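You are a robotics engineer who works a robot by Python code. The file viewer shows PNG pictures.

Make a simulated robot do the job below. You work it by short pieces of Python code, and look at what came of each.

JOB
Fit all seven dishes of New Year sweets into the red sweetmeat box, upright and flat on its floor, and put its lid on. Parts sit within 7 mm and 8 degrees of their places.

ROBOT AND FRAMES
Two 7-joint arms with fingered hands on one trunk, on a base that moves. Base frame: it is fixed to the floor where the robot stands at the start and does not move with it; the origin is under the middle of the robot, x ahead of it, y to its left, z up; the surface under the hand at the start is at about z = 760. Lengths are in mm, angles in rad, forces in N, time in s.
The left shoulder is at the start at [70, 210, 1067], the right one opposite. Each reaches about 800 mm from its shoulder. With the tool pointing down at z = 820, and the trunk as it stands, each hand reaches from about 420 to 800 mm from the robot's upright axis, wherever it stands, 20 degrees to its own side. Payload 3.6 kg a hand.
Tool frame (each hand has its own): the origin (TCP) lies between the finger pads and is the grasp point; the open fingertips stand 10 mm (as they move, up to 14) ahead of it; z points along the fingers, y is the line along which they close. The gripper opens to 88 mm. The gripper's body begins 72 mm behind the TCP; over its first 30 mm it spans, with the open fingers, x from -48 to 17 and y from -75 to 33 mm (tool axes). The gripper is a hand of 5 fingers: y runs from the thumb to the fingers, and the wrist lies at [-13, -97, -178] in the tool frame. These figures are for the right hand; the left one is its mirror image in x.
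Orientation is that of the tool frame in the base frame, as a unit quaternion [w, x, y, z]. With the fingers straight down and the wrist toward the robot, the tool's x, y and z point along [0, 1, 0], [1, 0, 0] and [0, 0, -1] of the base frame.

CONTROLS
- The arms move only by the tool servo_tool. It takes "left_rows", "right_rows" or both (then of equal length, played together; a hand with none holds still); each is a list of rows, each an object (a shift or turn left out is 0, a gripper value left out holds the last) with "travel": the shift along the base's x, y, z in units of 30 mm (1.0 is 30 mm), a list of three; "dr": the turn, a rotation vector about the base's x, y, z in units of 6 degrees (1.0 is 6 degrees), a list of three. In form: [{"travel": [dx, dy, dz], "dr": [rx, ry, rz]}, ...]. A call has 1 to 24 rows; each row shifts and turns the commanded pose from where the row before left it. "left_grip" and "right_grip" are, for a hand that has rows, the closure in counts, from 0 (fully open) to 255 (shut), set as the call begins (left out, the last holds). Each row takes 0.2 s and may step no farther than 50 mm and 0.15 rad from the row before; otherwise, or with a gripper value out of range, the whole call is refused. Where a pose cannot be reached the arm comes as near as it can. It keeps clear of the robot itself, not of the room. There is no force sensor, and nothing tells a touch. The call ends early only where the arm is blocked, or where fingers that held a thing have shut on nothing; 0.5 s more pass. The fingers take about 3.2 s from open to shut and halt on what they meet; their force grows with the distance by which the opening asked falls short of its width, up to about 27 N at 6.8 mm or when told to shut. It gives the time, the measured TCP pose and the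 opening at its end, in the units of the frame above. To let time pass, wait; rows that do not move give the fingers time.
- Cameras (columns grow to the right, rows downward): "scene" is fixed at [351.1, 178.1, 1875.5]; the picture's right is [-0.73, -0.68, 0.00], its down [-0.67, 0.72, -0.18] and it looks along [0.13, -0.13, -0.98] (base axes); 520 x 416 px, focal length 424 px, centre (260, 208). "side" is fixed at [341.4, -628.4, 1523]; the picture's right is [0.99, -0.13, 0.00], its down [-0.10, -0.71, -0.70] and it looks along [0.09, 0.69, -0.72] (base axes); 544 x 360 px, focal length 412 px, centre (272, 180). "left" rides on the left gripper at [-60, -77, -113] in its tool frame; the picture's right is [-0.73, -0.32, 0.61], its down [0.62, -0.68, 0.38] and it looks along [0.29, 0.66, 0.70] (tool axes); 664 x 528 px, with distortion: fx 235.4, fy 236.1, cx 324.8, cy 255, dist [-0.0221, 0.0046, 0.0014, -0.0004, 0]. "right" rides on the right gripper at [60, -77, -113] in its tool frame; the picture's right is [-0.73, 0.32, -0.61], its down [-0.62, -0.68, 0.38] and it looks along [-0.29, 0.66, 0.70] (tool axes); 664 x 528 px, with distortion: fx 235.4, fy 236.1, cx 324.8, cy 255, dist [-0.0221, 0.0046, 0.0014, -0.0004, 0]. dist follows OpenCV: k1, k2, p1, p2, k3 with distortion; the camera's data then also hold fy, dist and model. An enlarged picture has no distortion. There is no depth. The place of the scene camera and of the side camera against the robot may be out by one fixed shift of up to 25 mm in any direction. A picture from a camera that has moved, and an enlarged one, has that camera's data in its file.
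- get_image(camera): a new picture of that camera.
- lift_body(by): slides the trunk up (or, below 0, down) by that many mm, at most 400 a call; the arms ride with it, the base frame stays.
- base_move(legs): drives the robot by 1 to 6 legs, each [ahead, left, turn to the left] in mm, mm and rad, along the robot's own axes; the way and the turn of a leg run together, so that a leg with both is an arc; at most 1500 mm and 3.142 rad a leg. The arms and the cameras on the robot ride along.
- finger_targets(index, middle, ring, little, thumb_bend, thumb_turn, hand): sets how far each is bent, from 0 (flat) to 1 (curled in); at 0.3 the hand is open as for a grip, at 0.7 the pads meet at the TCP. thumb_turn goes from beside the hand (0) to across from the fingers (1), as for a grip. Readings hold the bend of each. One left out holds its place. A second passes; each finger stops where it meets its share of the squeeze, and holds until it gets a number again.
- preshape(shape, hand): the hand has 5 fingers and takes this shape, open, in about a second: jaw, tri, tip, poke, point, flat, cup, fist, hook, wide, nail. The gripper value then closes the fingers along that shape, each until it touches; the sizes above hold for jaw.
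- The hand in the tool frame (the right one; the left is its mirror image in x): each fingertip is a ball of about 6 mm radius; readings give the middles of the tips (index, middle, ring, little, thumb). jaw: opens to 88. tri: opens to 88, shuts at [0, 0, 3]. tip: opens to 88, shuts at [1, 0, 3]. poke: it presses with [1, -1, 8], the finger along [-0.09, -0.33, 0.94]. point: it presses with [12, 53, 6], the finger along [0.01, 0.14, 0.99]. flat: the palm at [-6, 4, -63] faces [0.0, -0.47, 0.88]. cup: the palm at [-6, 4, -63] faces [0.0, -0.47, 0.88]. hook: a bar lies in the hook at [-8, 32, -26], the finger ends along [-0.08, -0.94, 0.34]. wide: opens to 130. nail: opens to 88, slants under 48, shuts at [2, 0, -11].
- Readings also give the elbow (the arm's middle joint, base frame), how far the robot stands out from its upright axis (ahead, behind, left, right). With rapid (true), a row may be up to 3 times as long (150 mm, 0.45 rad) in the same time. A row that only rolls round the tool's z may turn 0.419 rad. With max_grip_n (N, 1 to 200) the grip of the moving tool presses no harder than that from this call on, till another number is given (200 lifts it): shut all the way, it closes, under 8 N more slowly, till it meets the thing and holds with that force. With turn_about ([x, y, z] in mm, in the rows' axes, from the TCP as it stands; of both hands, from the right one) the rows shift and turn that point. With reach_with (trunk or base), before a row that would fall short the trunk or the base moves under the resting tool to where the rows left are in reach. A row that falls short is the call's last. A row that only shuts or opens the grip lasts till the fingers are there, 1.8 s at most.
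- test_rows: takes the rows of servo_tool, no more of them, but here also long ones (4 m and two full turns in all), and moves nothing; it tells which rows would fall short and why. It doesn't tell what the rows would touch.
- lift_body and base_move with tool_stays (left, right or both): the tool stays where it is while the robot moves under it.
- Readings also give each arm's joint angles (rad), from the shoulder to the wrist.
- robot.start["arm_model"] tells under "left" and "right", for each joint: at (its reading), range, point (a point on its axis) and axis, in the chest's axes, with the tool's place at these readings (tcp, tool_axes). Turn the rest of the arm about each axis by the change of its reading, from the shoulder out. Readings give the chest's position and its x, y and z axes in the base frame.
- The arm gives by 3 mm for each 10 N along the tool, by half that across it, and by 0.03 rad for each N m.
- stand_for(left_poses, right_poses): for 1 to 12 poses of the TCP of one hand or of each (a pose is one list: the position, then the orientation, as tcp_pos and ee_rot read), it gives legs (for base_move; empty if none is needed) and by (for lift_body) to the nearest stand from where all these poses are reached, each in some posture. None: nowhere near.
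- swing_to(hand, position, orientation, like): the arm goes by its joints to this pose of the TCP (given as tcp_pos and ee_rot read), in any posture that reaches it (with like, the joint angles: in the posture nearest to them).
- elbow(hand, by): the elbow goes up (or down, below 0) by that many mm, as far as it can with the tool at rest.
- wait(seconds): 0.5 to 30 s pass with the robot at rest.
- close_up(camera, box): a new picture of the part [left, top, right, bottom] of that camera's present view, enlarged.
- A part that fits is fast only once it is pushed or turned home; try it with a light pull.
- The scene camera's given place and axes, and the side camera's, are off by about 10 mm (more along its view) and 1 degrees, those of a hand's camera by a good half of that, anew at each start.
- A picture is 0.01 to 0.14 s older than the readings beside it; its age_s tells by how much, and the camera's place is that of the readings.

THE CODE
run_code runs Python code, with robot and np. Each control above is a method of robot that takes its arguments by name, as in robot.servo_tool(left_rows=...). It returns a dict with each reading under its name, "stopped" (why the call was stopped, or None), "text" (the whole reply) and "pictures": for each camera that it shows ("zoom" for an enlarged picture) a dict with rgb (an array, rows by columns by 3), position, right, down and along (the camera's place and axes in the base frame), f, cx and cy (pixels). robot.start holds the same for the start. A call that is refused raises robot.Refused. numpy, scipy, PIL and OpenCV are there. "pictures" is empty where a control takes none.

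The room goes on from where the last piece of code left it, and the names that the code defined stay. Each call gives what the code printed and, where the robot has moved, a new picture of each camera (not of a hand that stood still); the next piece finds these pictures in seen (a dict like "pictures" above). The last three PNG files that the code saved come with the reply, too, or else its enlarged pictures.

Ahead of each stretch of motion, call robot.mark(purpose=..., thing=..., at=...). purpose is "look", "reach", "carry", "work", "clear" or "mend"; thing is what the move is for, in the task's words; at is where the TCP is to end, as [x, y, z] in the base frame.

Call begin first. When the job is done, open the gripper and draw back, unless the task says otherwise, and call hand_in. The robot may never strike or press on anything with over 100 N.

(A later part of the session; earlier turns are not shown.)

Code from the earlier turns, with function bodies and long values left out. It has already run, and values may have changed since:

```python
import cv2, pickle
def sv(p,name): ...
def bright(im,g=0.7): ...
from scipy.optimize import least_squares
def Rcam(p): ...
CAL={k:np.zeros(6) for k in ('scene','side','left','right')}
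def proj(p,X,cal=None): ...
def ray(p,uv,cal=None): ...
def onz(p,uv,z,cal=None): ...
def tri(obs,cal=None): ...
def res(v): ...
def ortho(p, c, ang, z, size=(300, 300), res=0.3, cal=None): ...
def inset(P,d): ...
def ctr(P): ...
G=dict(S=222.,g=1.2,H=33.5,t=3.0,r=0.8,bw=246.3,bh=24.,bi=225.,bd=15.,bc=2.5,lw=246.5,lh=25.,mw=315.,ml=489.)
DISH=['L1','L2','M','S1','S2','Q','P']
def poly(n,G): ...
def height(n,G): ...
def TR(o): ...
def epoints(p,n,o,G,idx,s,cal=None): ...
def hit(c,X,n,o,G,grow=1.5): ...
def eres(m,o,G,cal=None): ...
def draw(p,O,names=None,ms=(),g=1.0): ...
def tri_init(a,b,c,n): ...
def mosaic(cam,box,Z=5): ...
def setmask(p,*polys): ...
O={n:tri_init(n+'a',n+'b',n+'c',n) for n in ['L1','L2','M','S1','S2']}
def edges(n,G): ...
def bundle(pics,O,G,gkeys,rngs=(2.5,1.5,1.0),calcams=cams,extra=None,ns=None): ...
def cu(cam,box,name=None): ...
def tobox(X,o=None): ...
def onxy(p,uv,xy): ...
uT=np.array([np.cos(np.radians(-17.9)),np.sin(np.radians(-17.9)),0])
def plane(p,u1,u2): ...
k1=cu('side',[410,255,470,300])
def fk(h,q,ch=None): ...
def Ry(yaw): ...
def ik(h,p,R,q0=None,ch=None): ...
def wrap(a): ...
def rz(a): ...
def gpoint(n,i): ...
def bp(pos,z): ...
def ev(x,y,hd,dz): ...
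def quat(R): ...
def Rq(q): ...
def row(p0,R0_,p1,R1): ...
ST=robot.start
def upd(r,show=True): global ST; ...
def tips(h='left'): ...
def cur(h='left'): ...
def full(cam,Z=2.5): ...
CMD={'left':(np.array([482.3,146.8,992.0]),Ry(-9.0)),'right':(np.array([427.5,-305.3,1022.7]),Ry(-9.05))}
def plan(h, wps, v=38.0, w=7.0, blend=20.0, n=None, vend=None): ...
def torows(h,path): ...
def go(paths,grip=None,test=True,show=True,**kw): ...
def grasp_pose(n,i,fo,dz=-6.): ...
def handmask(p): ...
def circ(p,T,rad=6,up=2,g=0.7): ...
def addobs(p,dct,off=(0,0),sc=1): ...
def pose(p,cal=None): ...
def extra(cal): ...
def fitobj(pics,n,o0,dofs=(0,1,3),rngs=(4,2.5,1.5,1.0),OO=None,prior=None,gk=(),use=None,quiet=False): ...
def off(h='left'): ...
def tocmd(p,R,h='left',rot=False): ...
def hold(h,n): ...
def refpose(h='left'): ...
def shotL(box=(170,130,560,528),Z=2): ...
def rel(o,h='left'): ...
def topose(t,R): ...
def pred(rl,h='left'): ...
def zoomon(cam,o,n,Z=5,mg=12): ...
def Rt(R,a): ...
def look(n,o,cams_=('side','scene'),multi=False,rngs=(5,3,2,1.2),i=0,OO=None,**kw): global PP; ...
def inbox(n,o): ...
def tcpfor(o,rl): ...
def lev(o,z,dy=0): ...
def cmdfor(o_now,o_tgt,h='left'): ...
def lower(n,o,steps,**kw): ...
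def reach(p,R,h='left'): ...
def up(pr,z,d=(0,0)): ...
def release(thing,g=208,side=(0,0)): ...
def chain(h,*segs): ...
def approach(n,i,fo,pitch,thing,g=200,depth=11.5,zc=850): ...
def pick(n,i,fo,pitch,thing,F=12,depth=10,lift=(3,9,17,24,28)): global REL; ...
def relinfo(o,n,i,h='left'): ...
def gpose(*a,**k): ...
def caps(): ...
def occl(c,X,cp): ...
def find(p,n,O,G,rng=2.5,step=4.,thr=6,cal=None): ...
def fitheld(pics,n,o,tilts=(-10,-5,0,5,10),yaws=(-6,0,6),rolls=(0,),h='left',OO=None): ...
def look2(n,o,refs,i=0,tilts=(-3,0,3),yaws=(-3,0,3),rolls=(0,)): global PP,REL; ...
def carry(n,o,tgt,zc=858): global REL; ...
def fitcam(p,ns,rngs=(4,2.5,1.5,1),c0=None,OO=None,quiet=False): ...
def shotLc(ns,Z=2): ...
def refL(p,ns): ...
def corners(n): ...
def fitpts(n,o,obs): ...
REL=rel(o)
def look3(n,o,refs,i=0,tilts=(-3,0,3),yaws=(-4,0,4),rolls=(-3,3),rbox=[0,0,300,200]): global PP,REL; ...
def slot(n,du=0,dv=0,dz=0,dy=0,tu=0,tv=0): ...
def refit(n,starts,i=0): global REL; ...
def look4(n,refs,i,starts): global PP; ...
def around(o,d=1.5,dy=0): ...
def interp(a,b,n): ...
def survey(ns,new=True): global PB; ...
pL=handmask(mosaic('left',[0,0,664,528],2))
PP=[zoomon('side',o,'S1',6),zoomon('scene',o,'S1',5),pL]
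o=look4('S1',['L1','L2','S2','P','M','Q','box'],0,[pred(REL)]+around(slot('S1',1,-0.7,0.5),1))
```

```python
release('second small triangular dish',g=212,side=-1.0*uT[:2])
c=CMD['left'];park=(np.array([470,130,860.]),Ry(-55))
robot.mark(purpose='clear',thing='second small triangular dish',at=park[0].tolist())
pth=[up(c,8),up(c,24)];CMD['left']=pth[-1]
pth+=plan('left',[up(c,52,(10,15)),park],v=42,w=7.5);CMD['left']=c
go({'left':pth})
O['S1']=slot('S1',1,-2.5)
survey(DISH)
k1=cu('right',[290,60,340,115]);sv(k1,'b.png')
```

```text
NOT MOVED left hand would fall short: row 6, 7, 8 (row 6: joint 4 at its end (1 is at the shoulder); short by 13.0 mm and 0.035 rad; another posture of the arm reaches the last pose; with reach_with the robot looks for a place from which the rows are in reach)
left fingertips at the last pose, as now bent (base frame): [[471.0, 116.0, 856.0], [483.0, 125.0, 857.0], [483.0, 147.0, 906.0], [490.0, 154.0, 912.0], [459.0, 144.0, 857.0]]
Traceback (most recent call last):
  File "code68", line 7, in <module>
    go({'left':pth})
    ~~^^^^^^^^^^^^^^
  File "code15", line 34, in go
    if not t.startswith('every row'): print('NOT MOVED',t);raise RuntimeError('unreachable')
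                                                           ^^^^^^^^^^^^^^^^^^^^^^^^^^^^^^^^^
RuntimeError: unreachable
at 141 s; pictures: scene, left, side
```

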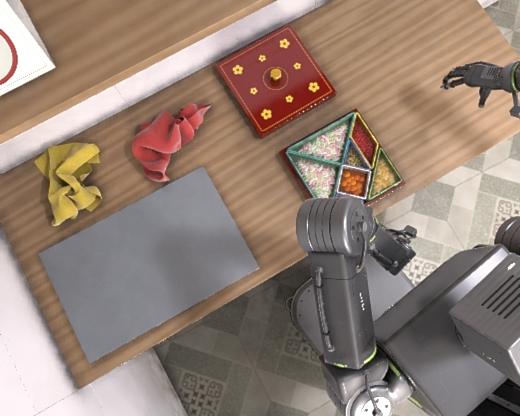

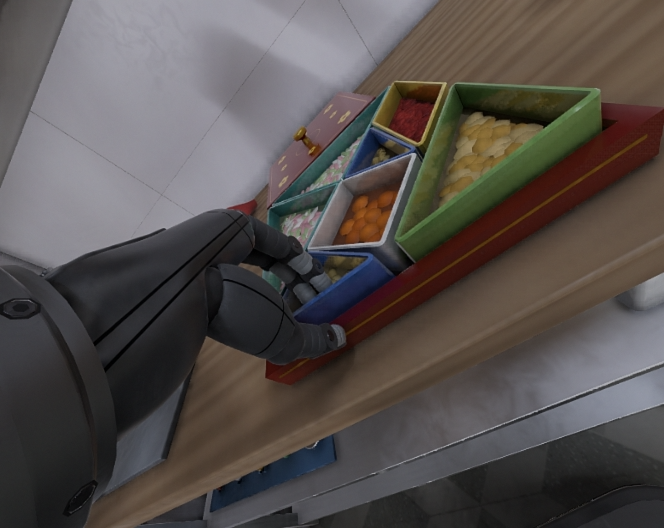

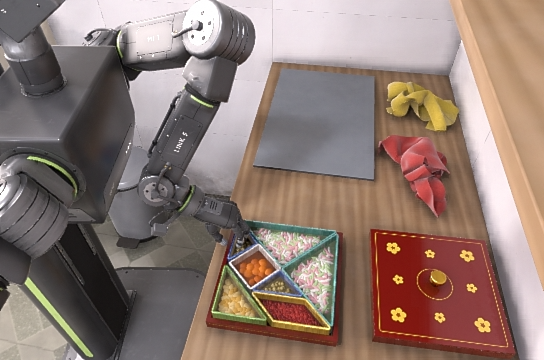

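```python
tips();c=CMD['left'];park=(np.array([535,115,860.]),Ry(-62))
robot.mark(purpose='clear',thing='second small triangular dish',at=park[0].tolist())
pth=[up(c,8),up(c,24)];CMD['left']=pth[-1]
pth+=plan('left',[up(c,48,(20,5)),(np.array([430,-45,855.]),Rt(Ry(-35),[-4,0,0])),park],v=42,w=7.5);CMD['left']=c
go({'left':pth})
O['S1']=slot('S1',1,-2.5)
survey(DISH)
k1=cu('right',[290,60,340,115]);k1['id']='rnow';sv(k1,'b.png')
```

```text
[0.63, 0.63, 0.95, 0.96, 0.63, 1.0] [[-7.0, 13.2, 4.1], [7.7, 13.1, 3.8], [20.7, -5.8, -45.8], [30.6, -6.2, -51.8], [-0.1, -16.5, 2.3]]
t 143.8 stopped None base [1.7, 0.4, -0.159] chest [1.3, -1.1, 1067.9]
left [535.7 115.7 861.5] ypr [-61.62, 0.0, 0.0] gap 15.0 q [1.92, 1.05, -2.1, 1.89, 1.79, -0.67, -0.21]
right [ 306.6 -490.1  892.3] ypr [12.02, 0.13, 0.34] gap 87.8 q [2.0, 1.91, -1.88, 2.09, 1.62, -1.09, -0.2]
box [406.28, -191.14, 786.8, -16.99, 0.0, 0.0] n 184 med 0.06 inl 1.0 sd [0.06, 0.08, 0.04] {}
L1 [1.01, 0.11, 0.0, -0.11, -0.09, -0.21] 209
L2 [2.82, 0.78, -0.01, 0.29, 0.0, 0.09] 221
M [-1.16, -1.18, 0.23, -0.08, 0.0, 0.41] 153
S1 [2.58, -2.4, -0.13, -2.35, -0.46, -0.47] 136
S2 [2.48, -0.83, -0.47, 1.53, -1.27, -0.37] 106
Q [4.9, -0.69, 0.26, 1.65, -0.35, 0.44] 160
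P [2.94, -0.56, 0.05, 0.2, -0.36, 0.09] 190
at 144 s; pictures: scene, left, side, a.png, b.png
```

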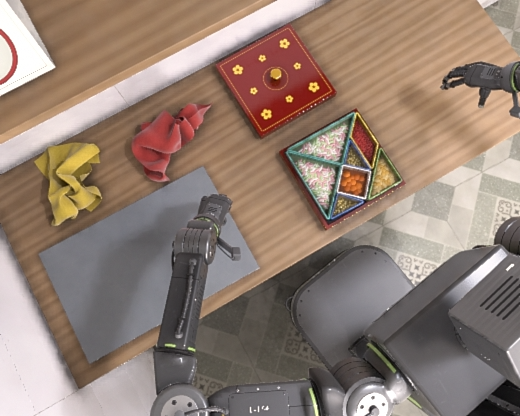

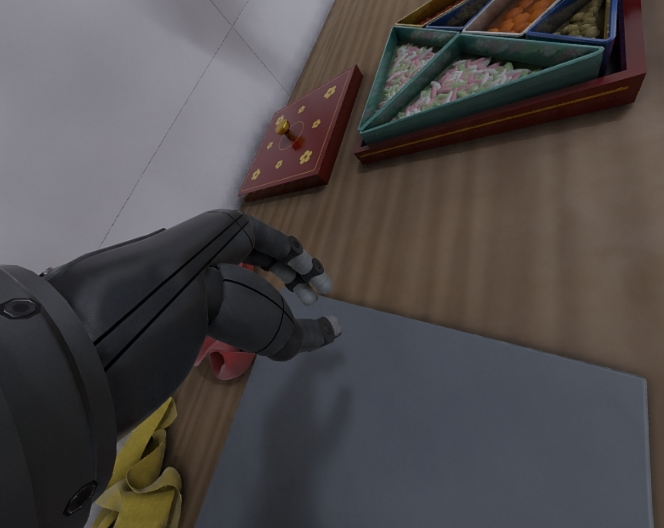

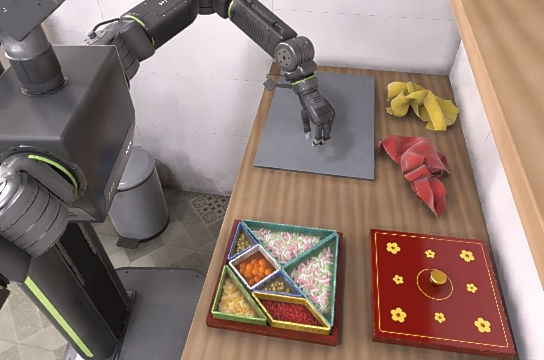

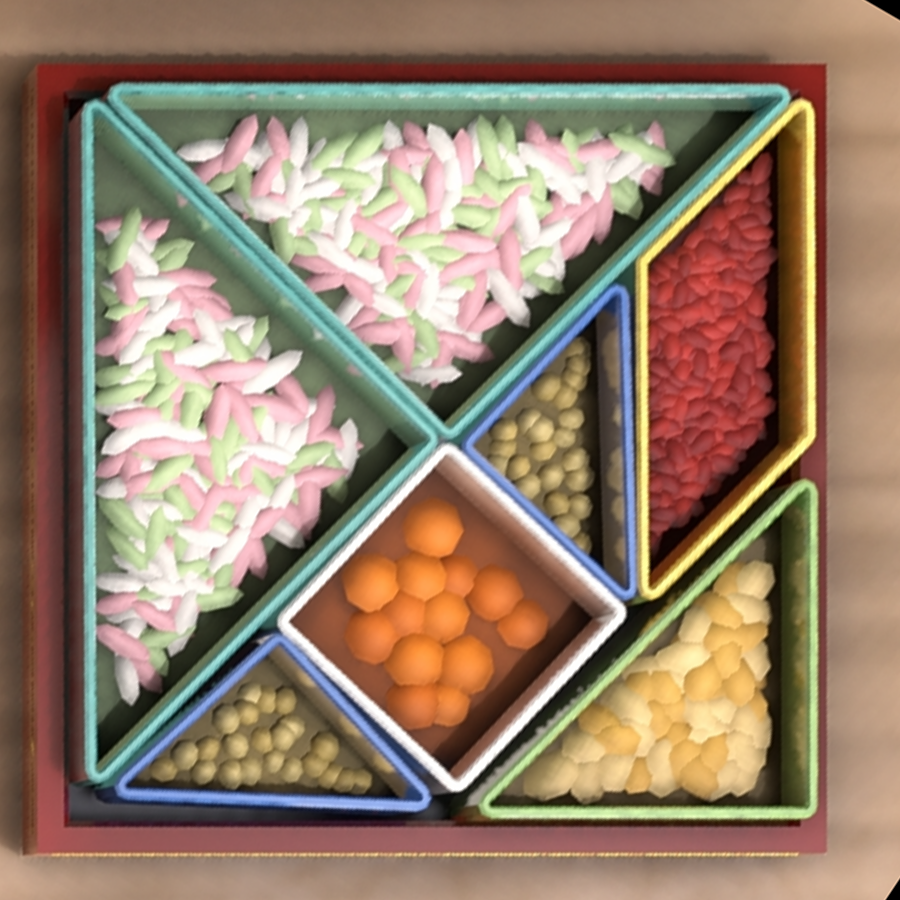

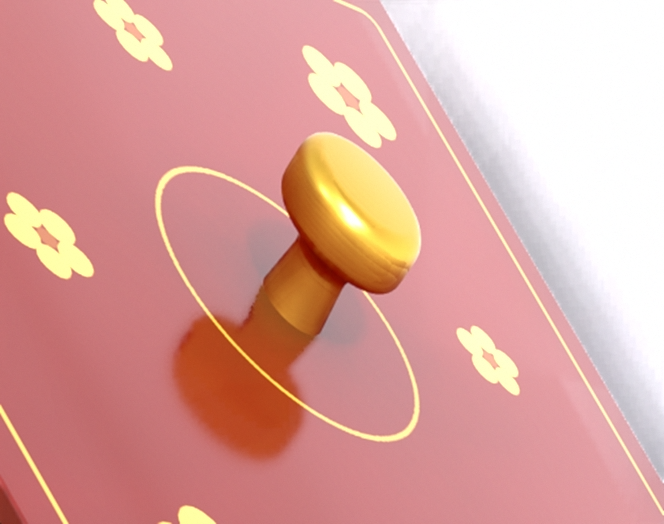

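```python
O['lid']=np.array([702.6,-256.8,786.3,-15.87,0,0])
t,_=pose(k1);dv=O['lid'][:3]-t;dv[2]=0;dv/=np.linalg.norm(dv);sd=np.array([-dv[1],dv[0],0])
u,v=np.meshgrid(np.arange(500),np.arange(450));X=O['lid'][:3]+((250-u)*0.1)[...,None]*sd+((380-v)*0.1)[...,None]*np.array([0,0,1.])
uv=proj(k1,X).astype(np.float32);im=cv2.remap(np.asarray(k1['rgb']).astype(np.uint8),uv[...,0],uv[...,1],cv2.INTER_CUBIC)
for z in range(0,35,5): cv2.line(im,(0,380-10*z),(60,380-10*z),(0,0,0),1);cv2.putText(im,str(z),(62,384-10*z),0,0.45,(0,0,0))
sv(im,'a.png')
KP=np.r_[O['lid'][:2],786.3+20+3];KR=Ry(0)
robot.mark(purpose='reach',thing='lid',at=KP.tolist())
upd(robot.preshape(shape='tri',hand='right'),False)
CMD['right']=(np.array([307.0,-490.4,892.3]),CMD['right'][1])
go({'right':plan('right',[(np.array([520,-410,885.]),Ry(5)),(KP+[-15,-10,55],KR),(KP+[0,0,24],KR)],v=42)},grip={'right':115});tips('right');print(off('right')[0],ST['right_elbow'])
p0,Rr=cur('right');T=np.array(ST['right_fingertips'])@Rr.T+p0
zl=cu('left',[240,70,340,160]);pL=handmask(mosaic('left',[200,0,664,220],3));refL(pL,['L1','L2','box','lid']);zl['id']='now'
zr=cu('right',[250,200,420,380])
sv(circ(zl,np.vstack([T[[0,1,4]],KP-[0,0,3]]),up=1),'b.png');sv(circ(zr,np.vstack([T[[0,1,4]],KP-[0,0,3]]),up=1,g=1),'c.png')
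```

```text
t 149.1 stopped None base [1.7, 0.4, -0.159] chest [4.1, -0.2, 1067.4]
left [535.7 116.  861.7] ypr [-61.62, 0.0, 0.0] gap 15.0 q [1.92, 1.05, -2.1, 1.9, 1.79, -0.67, -0.2]
right [ 704.7 -255.8  834.1] ypr [0.24, 0.24, 0.08] gap 48.6 q [1.59, 0.31, -1.86, 0.8, 1.52, -0.78, 0.44]
[0.48, 0.48, 0.95, 0.96, 0.48, 1.0] [[7.1, 30.2, 3.4], [-6.9, 30.2, 3.3], [-20.7, -6.7, -47.4], [-30.8, -7.4, -49.7], [0.4, -31.5, 2.7]]
[2.1 1.  0.8] [325.3, -332.3, 1063.9]
left 370 med 0.175 inl 0.76 [3.62, -5.43, -1.73, -0.11, 0.34, -0.33]
at 149 s; pictures: scene, right, side, a.png, b.png, c.png
```

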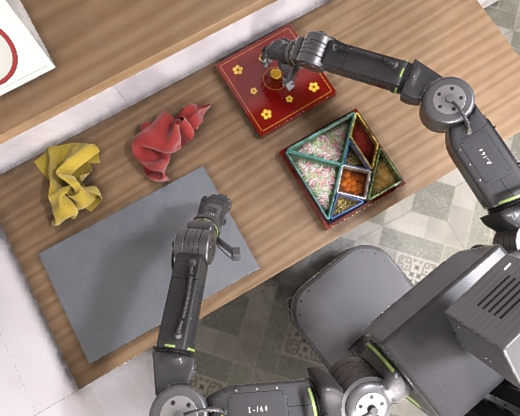

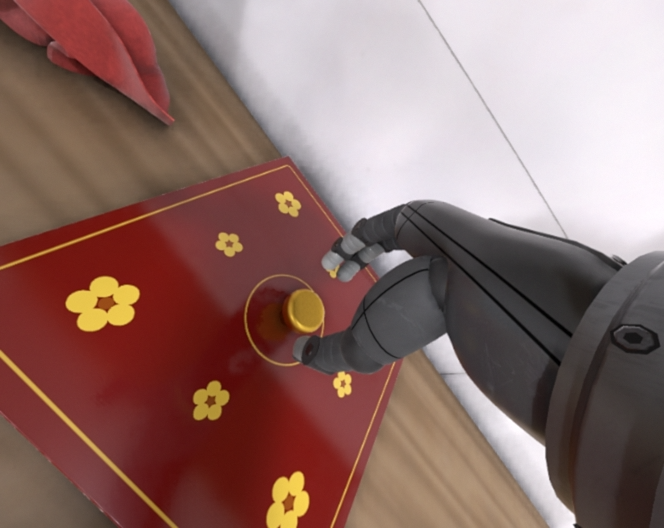

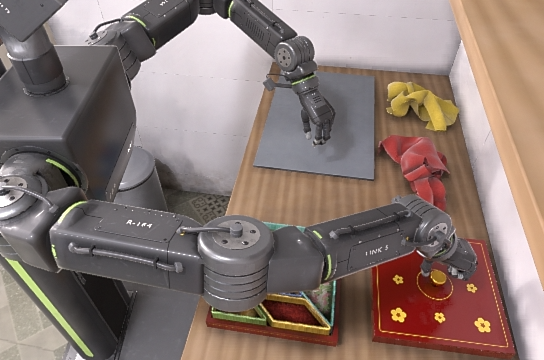

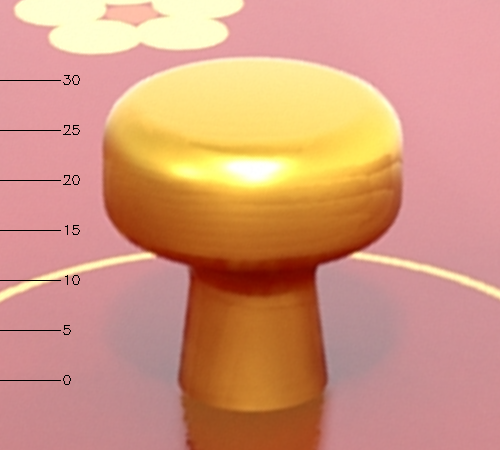

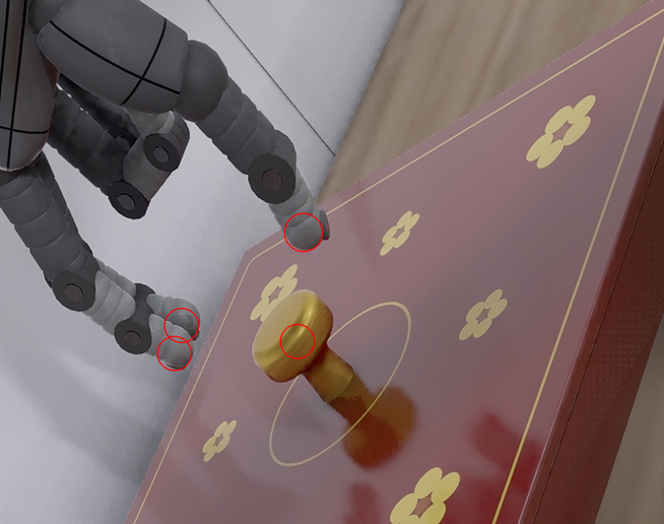

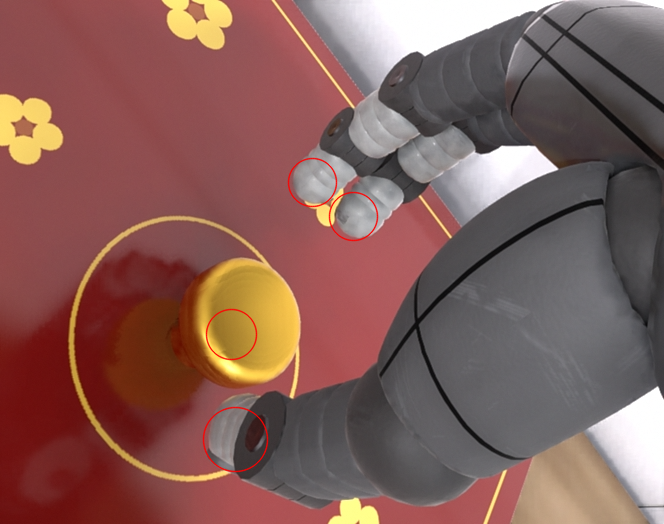

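```python
KP=np.r_[O['lid'][:2]+[0.3,-0.5],808.3];gk_=(KP,KR)
go({'right':[up(gk_,16),up(gk_,7),up(gk_,2),gk_]},show=False);print(off('right')[0])
go({'right':[gk_]*4},grip={'right':255},max_grip_n=17);tips('right')
REL=rel(O['lid'],'right')
ZL=O['box'][2]+G['lh']
robot.mark(purpose='carry',thing='lid',at=[float(O['box'][0]),float(O['box'][1]),float(ZL+22)])
go({'right':[up(gk_,z,(-z*0.1,0)) for z in(3,8,14,18)]});tips('right')
FL=np.array([(75,75,0),(75,-75,0),(-75,75,0),(-75,-75,0),(70,0,0),(-70,0,0),(0,70,0),(0,-70,0)],float)
def fitlid(pics,o,it=3):
    o=np.array(o,float)
    for k in range(it):
        t,R=TR(o);obs=[]
        for p in pics:
            c,Rc=pose(p);H,W=p['rgb'].shape[:2]
            for f in FL:
                rad=12.8 if f[0]*f[1] else 9;w=rad+(14,7,5)[k]
                g=np.arange(-w,w+.01,0.3);U,V=np.meshgrid(g,g);Y=f+np.stack([U,V,0*U],-1);X=Y@R.T+t
                if ((X-c)@Rc[:,2]).min()<20: continue
                uv=proj(p,X).astype(np.float32)
                if uv.min()<0 or uv[...,0].max()>W-1 or uv[...,1].max()>H-1: continue
                im=cv2.remap(np.asarray(p['rgb']).astype(np.float32),uv[...,0],uv[...,1],cv2.INTER_LINEAR)
                m=((im[...,1]-im[...,2])>0.2*im[...,1])&(im[...,1]>0.68*im[...,0])
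                m=cv2.morphologyEx(m.astype(np.uint8),cv2.MORPH_OPEN,np.ones((7,7),np.uint8))
                cs,_=cv2.findContours(m,cv2.RETR_EXTERNAL,cv2.CHAIN_APPROX_NONE)
                if not cs: continue
                cn=max(cs,key=cv2.contourArea);M=cv2.moments(cn);A=M['m00']*0.09
                if not 0.62<A/(np.pi*rad**2)<1.05: continue
                q=f+[g[0]+0.3*M['m10']/M['m00'],g[0]+0.3*M['m01']/M['m00'],0]
                obs.append((p,f,proj(p,R@q+t),p['f']/np.linalg.norm(t-c)))
        def res(v):
            t,R=TR(v);return np.concatenate([(proj(p,R@f+t)-uv)/s for p,f,uv,s in obs]+[(v-o)*0.01])
        s=least_squares(res,o,loss='soft_l1',f_scale=0.5);o=s.x
    print('lid',np.round(o,2).tolist(),[x[0]['cam'][:2] for x in obs],'rms',np.round(np.sqrt((s.fun[:-6]**2).mean()),2))
    return o
def looklid(o):
    global PP
    pL=handmask(mosaic('left',[200,0,664,220],3));OO=dict(O);O['lid']=o;refL(pL,['L1','L2','box'])
    PP=[zoomon('side',o,'lid',4),zoomon('scene',o,'lid',5),pL]
    o=fitlid(PP[:2],o);O['lid']=o
    t,Rr_=rel(o,'right');print('lid top centre in tool',t)
    return o
o=looklid(pred(REL,'right'))
zl=cu('left',[230,50,350,160]);sv(bright(zl['rgb']),'b.png');sv(draw(PP[1],dict(lid=o)),'a.png');sv(draw(PP[2],dict(lid=o),g=0.7),'c.png')
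```

```text
[ 1.7 -1.2 -1.2]
t 153.5 stopped None base [1.7, 0.4, -0.159] chest [4.1, -0.6, 1066.7]
left [535.9 116.  861.6] ypr [-61.62, 0.0, 0.0] gap 15.0 q [1.93, 1.05, -2.1, 1.9, 1.79, -0.67, -0.2]
right [ 703.9 -258.1  807.6] ypr [0.32, 0.32, 0.16] gap 20.1 q [1.54, 0.3, -1.86, 0.77, 1.5, -0.74, 0.44]
[0.6, 0.61, 1.0, 1.0, 0.58, 1.0] [[8.5, 16.1, 2.1], [-7.4, 15.5, 2.8], [-20.4, -4.0, -54.7], [-31.2, -5.9, -59.6], [1.5, -19.1, 2.0]]
t 155.0 stopped None base [1.7, 0.4, -0.159] chest [4.7, -0.1, 1068.2]
left [536.  115.9 861.4] ypr [-61.62, 0.0, 0.0] gap 15.0 q [1.92, 1.05, -2.1, 1.9, 1.78, -0.67, -0.2]
right [ 702.  -257.9  824.4] ypr [0.24, 0.32, 0.16] gap 17.1 q [1.59, 0.31, -1.9, 0.82, 1.54, -0.75, 0.46]
[0.63, 0.7, 1.0, 1.0, 0.61, 1.0] [[7.3, 14.0, 3.5], [-7.9, 7.9, 0.6], [-21.3, -3.7, -54.2], [-30.5, -4.7, -58.3], [0.9, -13.0, 1.1]]
left 279 med 0.104 inl 0.77 [4.61, -4.94, -1.59, -0.11, 0.37, -0.55]
lid [706.33, -255.36, 812.58, -19.37, 1.19, -5.0] ['si', 'si', 'si', 'si', 'si', 'si', 'sc', 'sc', 'sc', 'sc', 'sc', 'sc', 'sc'] rms 0.45
lid top centre in tool [ 2.5  4.4 11.8]
at 155 s; pictures: scene, right, side, b.png, a.png, c.png
```

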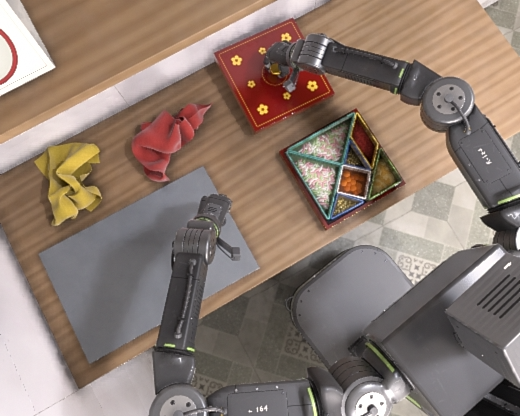

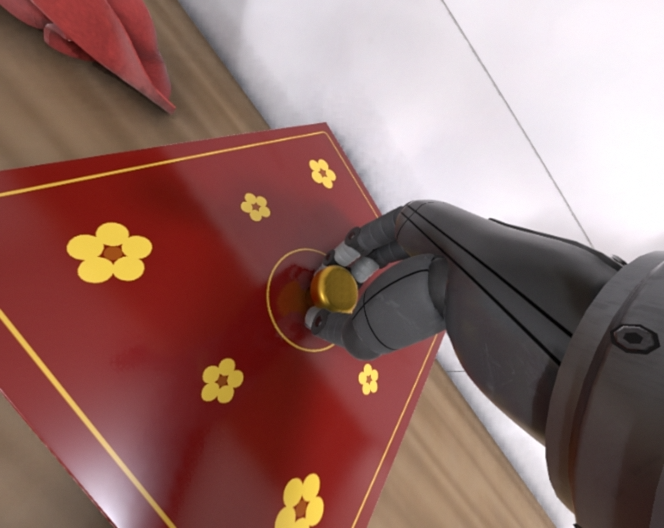

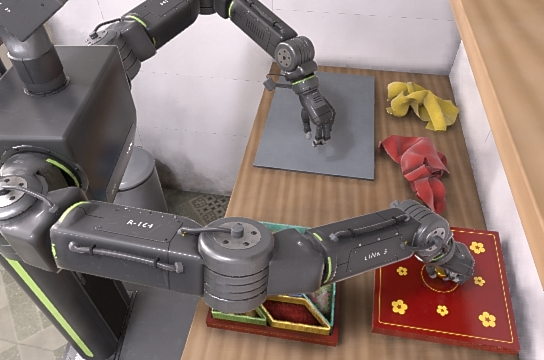

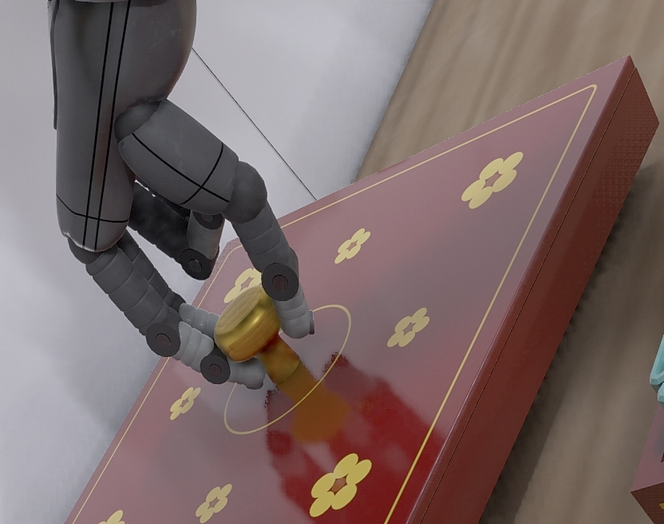

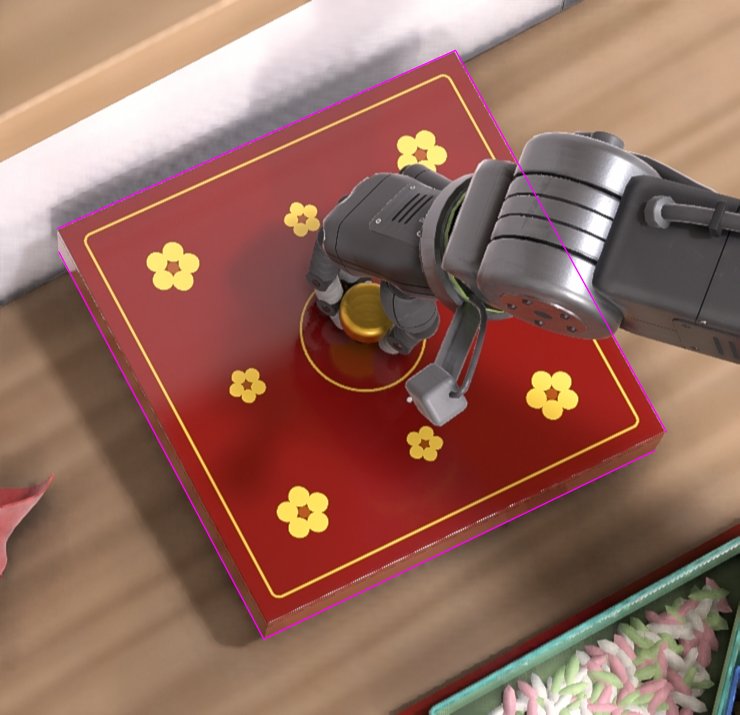

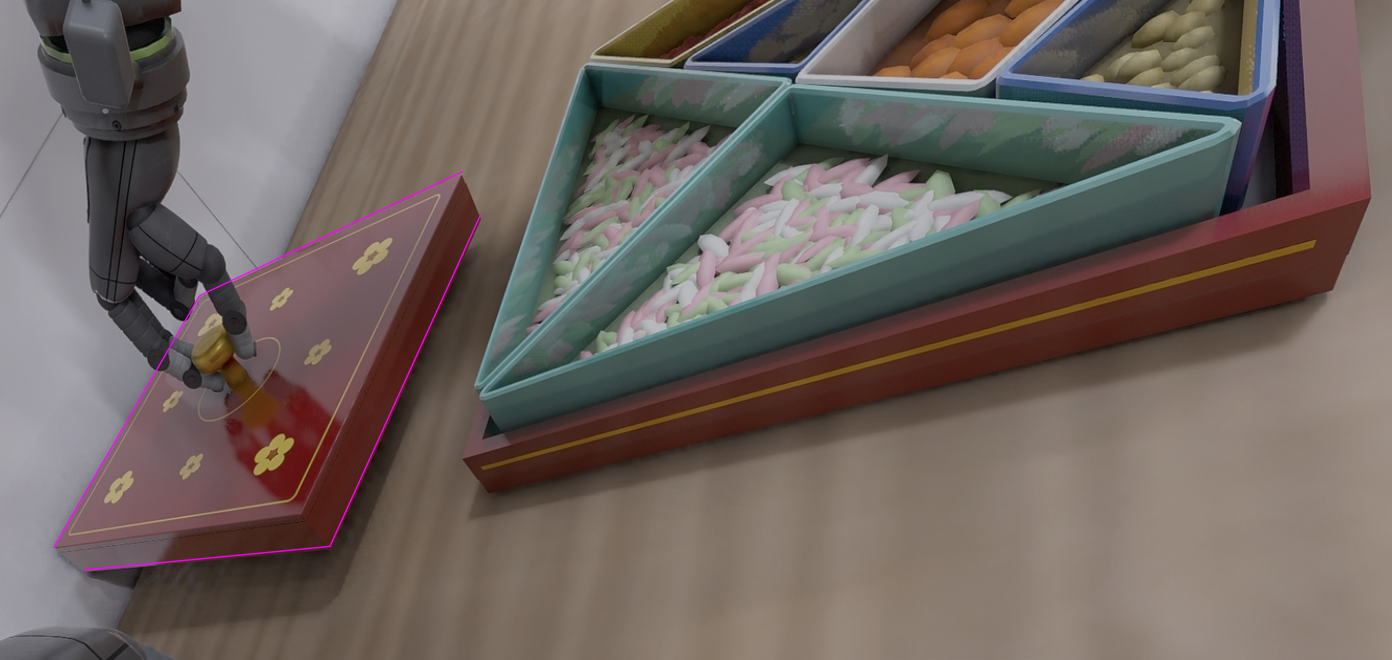

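```python
REL=rel(o,'right');print(ZL)
def lslot(du=0,dv=0,dz=0,dy=0,tu=0,tv=0): return np.r_[bp((du,dv),ZL+dz),O['box'][3]+dy,rz(O['box'][3])@[tu,tv]]
def linfo(o):
    s=lslot();d=rz(-O['box'][3])@(o[:2]-s[:2]);tl=rz(-O['box'][3])@o[4:6];return np.round([d[0],d[1],o[2]-s[2],o[3]-s[3],tl[0],tl[1]],2).tolist()
w1=lev(o,850);w1[:2]+=[-15,3];w2=lslot(40,3,42)
go({'right':plan('right',[tcpfor(w1,REL),tcpfor(w2,REL),tcpfor(lslot(0,0,30),REL)],v=28,w=4)});tips('right');print(off('right')[0],ST['right_elbow'])
def looklid(o):
    global PP,REL
    O['lid']=o
    pL=handmask(mosaic('left',[200,0,664,220],3));refL(pL,['L2','box'])
    PP=[zoomon('side',o,'lid',4),zoomon('scene',o,'lid',5),pL]
    o=fitlid(PP[:2],o);print('by flowers',linfo(o))
    o2=fitobj(PP,'lid',o,range(6),(2,1.5,1));print('by edges',linfo(o2))
    O['lid']=o;REL=rel(o,'right');print('lid top centre in tool',REL[0])
    sv(draw(PP[0],dict(lid=o)),'b.png');sv(draw(PP[1],dict(lid=o)),'a.png');sv(draw(PP[2],dict(lid=o),g=0.7)[:,400:],'c.png')
    return o
o=looklid(pred(REL,'right'))
```

```text
811.6418551917097
t 159.1 stopped None base [1.7, 0.4, -0.159] chest [3.1, -1.5, 1066.6]
left [535.7 115.7 861.7] ypr [-61.62, -0.03, 0.11] gap 15.0 q [1.92, 1.05, -2.1, 1.9, 1.79, -0.67, -0.2]
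right [ 404.5 -195.2  852.2] ypr [2.56, 5.37, -0.85] gap 14.9 q [1.92, 0.86, -2.06, 2.34, 1.0, -1.14, 1.44]
[0.64, 0.69, 1.0, 1.0, 0.62, 1.0] [[6.4, 12.4, 2.9], [-8.2, 8.3, 2.8], [-21.3, -3.7, -54.2], [-30.5, -4.7, -58.3], [-0.7, -10.3, 0.7]]
[ 1.4 -1.6 -1.6] [210.1, -466.1, 1130.5]
left 87 med 0.171 inl 0.67 [3.38, -5.67, -2.37, -0.21, 0.4, -0.49]
lid [404.55, -193.82, 842.63, -17.15, 1.78, 5.84] ['si', 'si', 'si', 'si', 'si', 'si', 'sc', 'sc', 'sc', 'sc', 'sc', 'sc'] rms 0.13
by flowers [-0.86, -3.07, 30.99, -0.16, 0.0, 6.11]
lid [404.45, -193.79, 841.73, -17.16, 2.04, 5.9] n 166 med 0.12 inl 0.89 sd [0.1, 0.1, 0.17, 0.06, 0.09, 0.11] {}
by edges [-0.98, -3.06, 30.08, -0.17, 0.23, 6.24]
lid top centre in tool [1.5 1.  9.5]
at 159 s; pictures: scene, right, side, b.png, a.png, c.png
```

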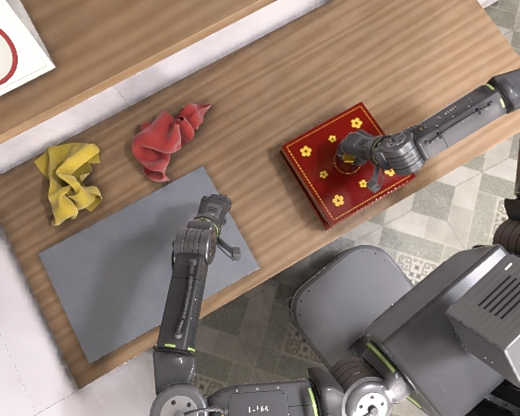

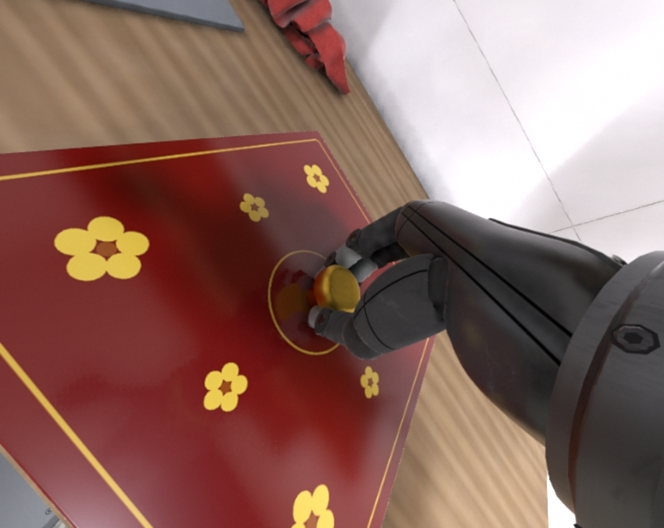

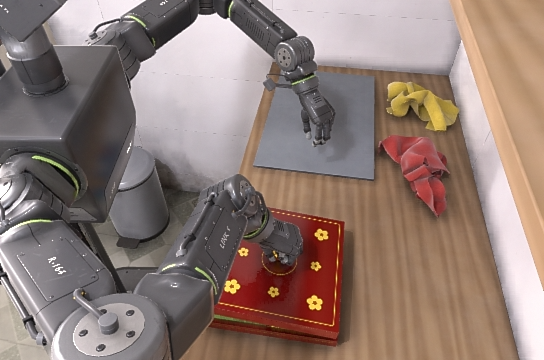

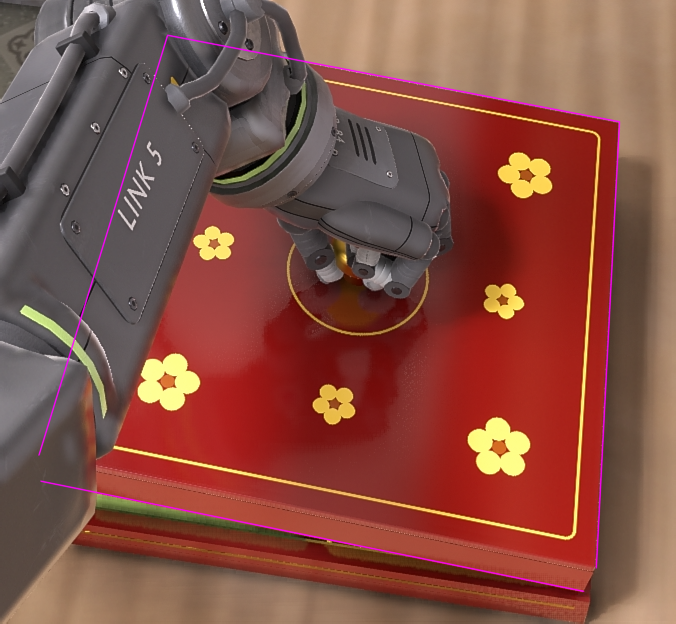

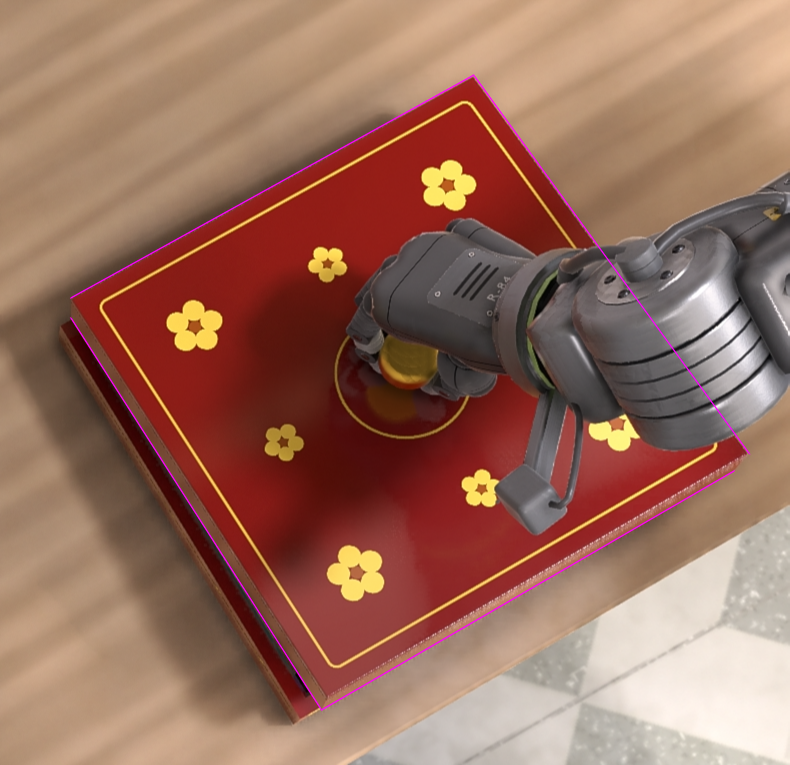

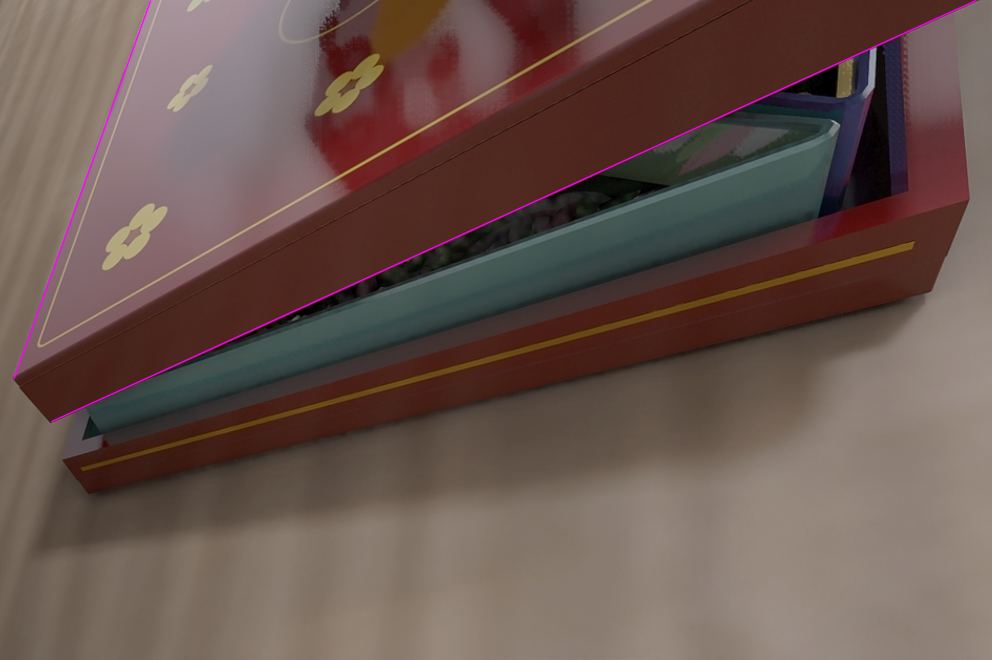

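```python
def lmove(o,steps,**kw):
    go({'right':[cmdfor(o,lslot(*s),'right') for s in steps]},**kw);tips('right');print(off('right')[0])
o[2]-=0.5
lmove(o,[(-0.7,-2.3,30.5,-0.1,0,4.6),(-0.3,-1,29,0,0,2.3),(0,-0.2,26.5,0,0,0.6),(0,0,24)])
o=looklid(pred(REL,'right'))
```

```text
t 160.5 stopped None base [1.7, 0.4, -0.159] chest [3.2, -1.5, 1066.6]
left [535.7 115.7 861.6] ypr [-61.62, -0.03, 0.11] gap 15.0 q [1.92, 1.05, -2.1, 1.9, 1.79, -0.67, -0.2]
right [ 404.2 -191.2  847.9] ypr [2.52, -0.34, -3.01] gap 14.9 q [1.88, 0.84, -2.07, 2.4, 0.81, -1.2, 1.55]
[0.64, 0.7, 1.0, 1.0, 0.62, 1.0] [[5.9, 12.9, 2.5], [-7.1, 8.5, 1.5], [-21.3, -3.7, -54.2], [-30.5, -4.7, -58.3], [-0.7, -10.3, 0.7]]
[ 0.6 -0.7  0.8]
left 45 med 0.066 inl 0.98 [4.01, -5.47, -1.75, -0.14, 0.36, -0.39]
lid [404.88, -189.49, 836.44, -17.86, 1.21, 2.25] ['si', 'si', 'si', 'si', 'si', 'si', 'sc', 'sc', 'sc', 'sc', 'sc', 'sc'] rms 0.12
by flowers [-1.82, 1.18, 24.8, -0.87, 0.5, 2.51]
lid [404.83, -189.4, 835.23, -17.85, 1.23, 2.13] n 180 med 0.13 inl 0.87 sd [0.1, 0.09, 0.18, 0.06, 0.09, 0.11] {}
by edges [-1.89, 1.25, 23.59, -0.86, 0.56, 2.39]
lid top centre in tool [ 2.3  0.7 11.4]
at 161 s; pictures: scene, right, side, b.png, a.png, c.png
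```

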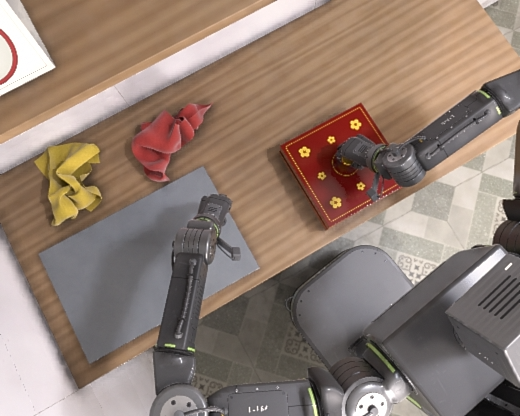

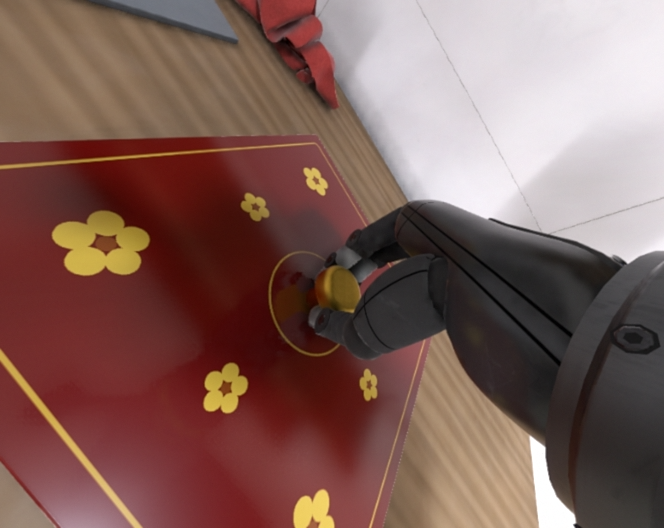

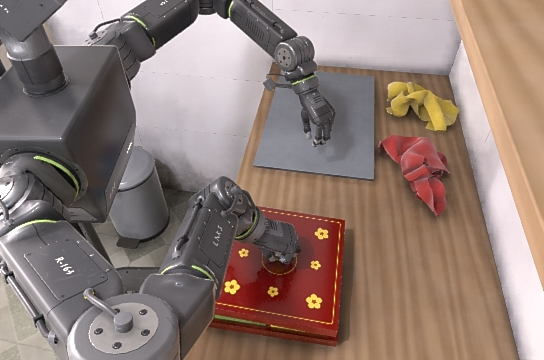

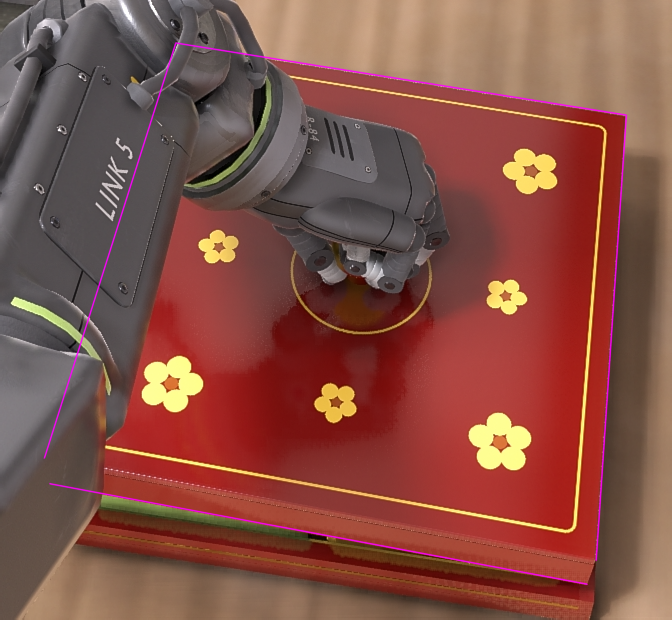

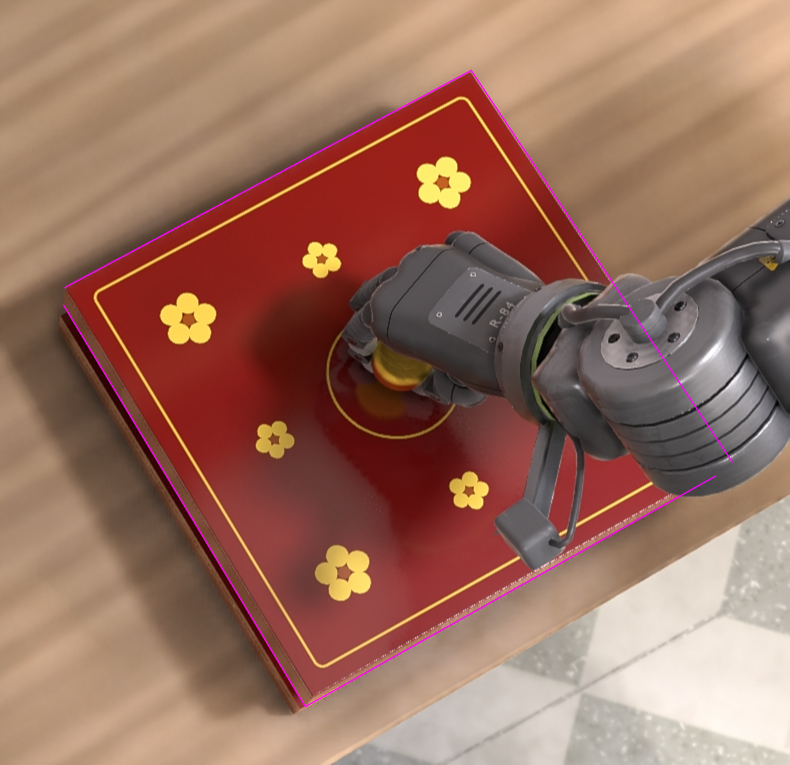

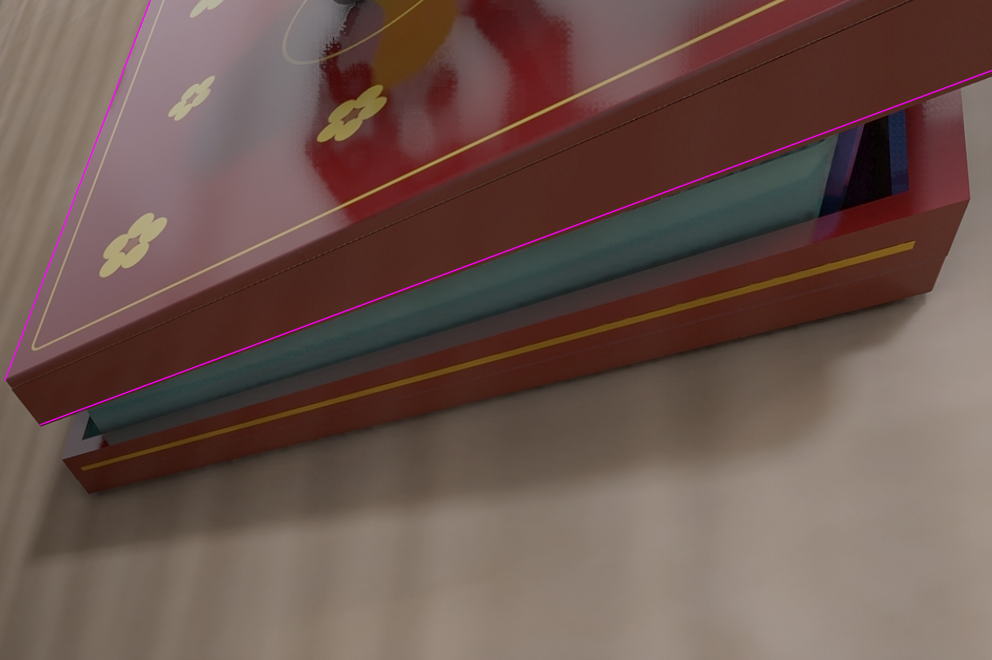

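```python
o[2]-=1.0
lmove(o,[(-1.2,0.9,24.3,-0.6,0.4,1.3),(0,0.3,24,-0.2,0.1,0),(0.7,0,22.5,0.1,0,-0.8)])
o=looklid(pred(REL,'right'))
```

```text
t 161.5 stopped None base [1.7, 0.4, -0.159] chest [3.2, -1.5, 1066.6]
left [535.7 115.6 861.6] ypr [-61.62, -0.03, 0.11] gap 15.0 q [1.92, 1.05, -2.1, 1.9, 1.79, -0.67, -0.2]
right [ 404.7 -192.5  844.9] ypr [3.69, -2.93, -4.64] gap 13.6 q [1.86, 0.84, -2.08, 2.42, 0.73, -1.22, 1.56]
[0.65, 0.7, 1.0, 1.0, 0.64, 1.0] [[7.8, 12.7, 3.2], [-6.4, 7.9, 2.0], [-21.3, -3.7, -54.2], [-30.5, -4.7, -58.3], [-0.5, -9.9, 1.3]]
[-0.4 -0.4 -0.9]
left 43 med 0.046 inl 1.0 [3.69, -5.27, -1.95, -0.14, 0.35, -0.39]
lid [405.74, -191.1, 835.72, -13.06, -0.82, 1.58] ['si', 'si', 'si', 'si', 'si', 'si', 'sc', 'sc', 'sc', 'sc', 'sc', 'sc'] rms 0.13
by flowers [-0.53, -0.11, 24.08, 3.93, -1.24, 1.27]
lid [405.52, -190.99, 834.58, -13.04, -0.85, 1.39] n 177 med 0.17 inl 0.84 sd [0.12, 0.09, 0.17, 0.06, 0.09, 0.12] {}
by edges [-0.77, -0.07, 22.94, 3.95, -1.22, 1.09]
lid top centre in tool [2.1 0.7 9.1]
at 162 s; pictures: scene, side, b.png, a.png, c.png
```

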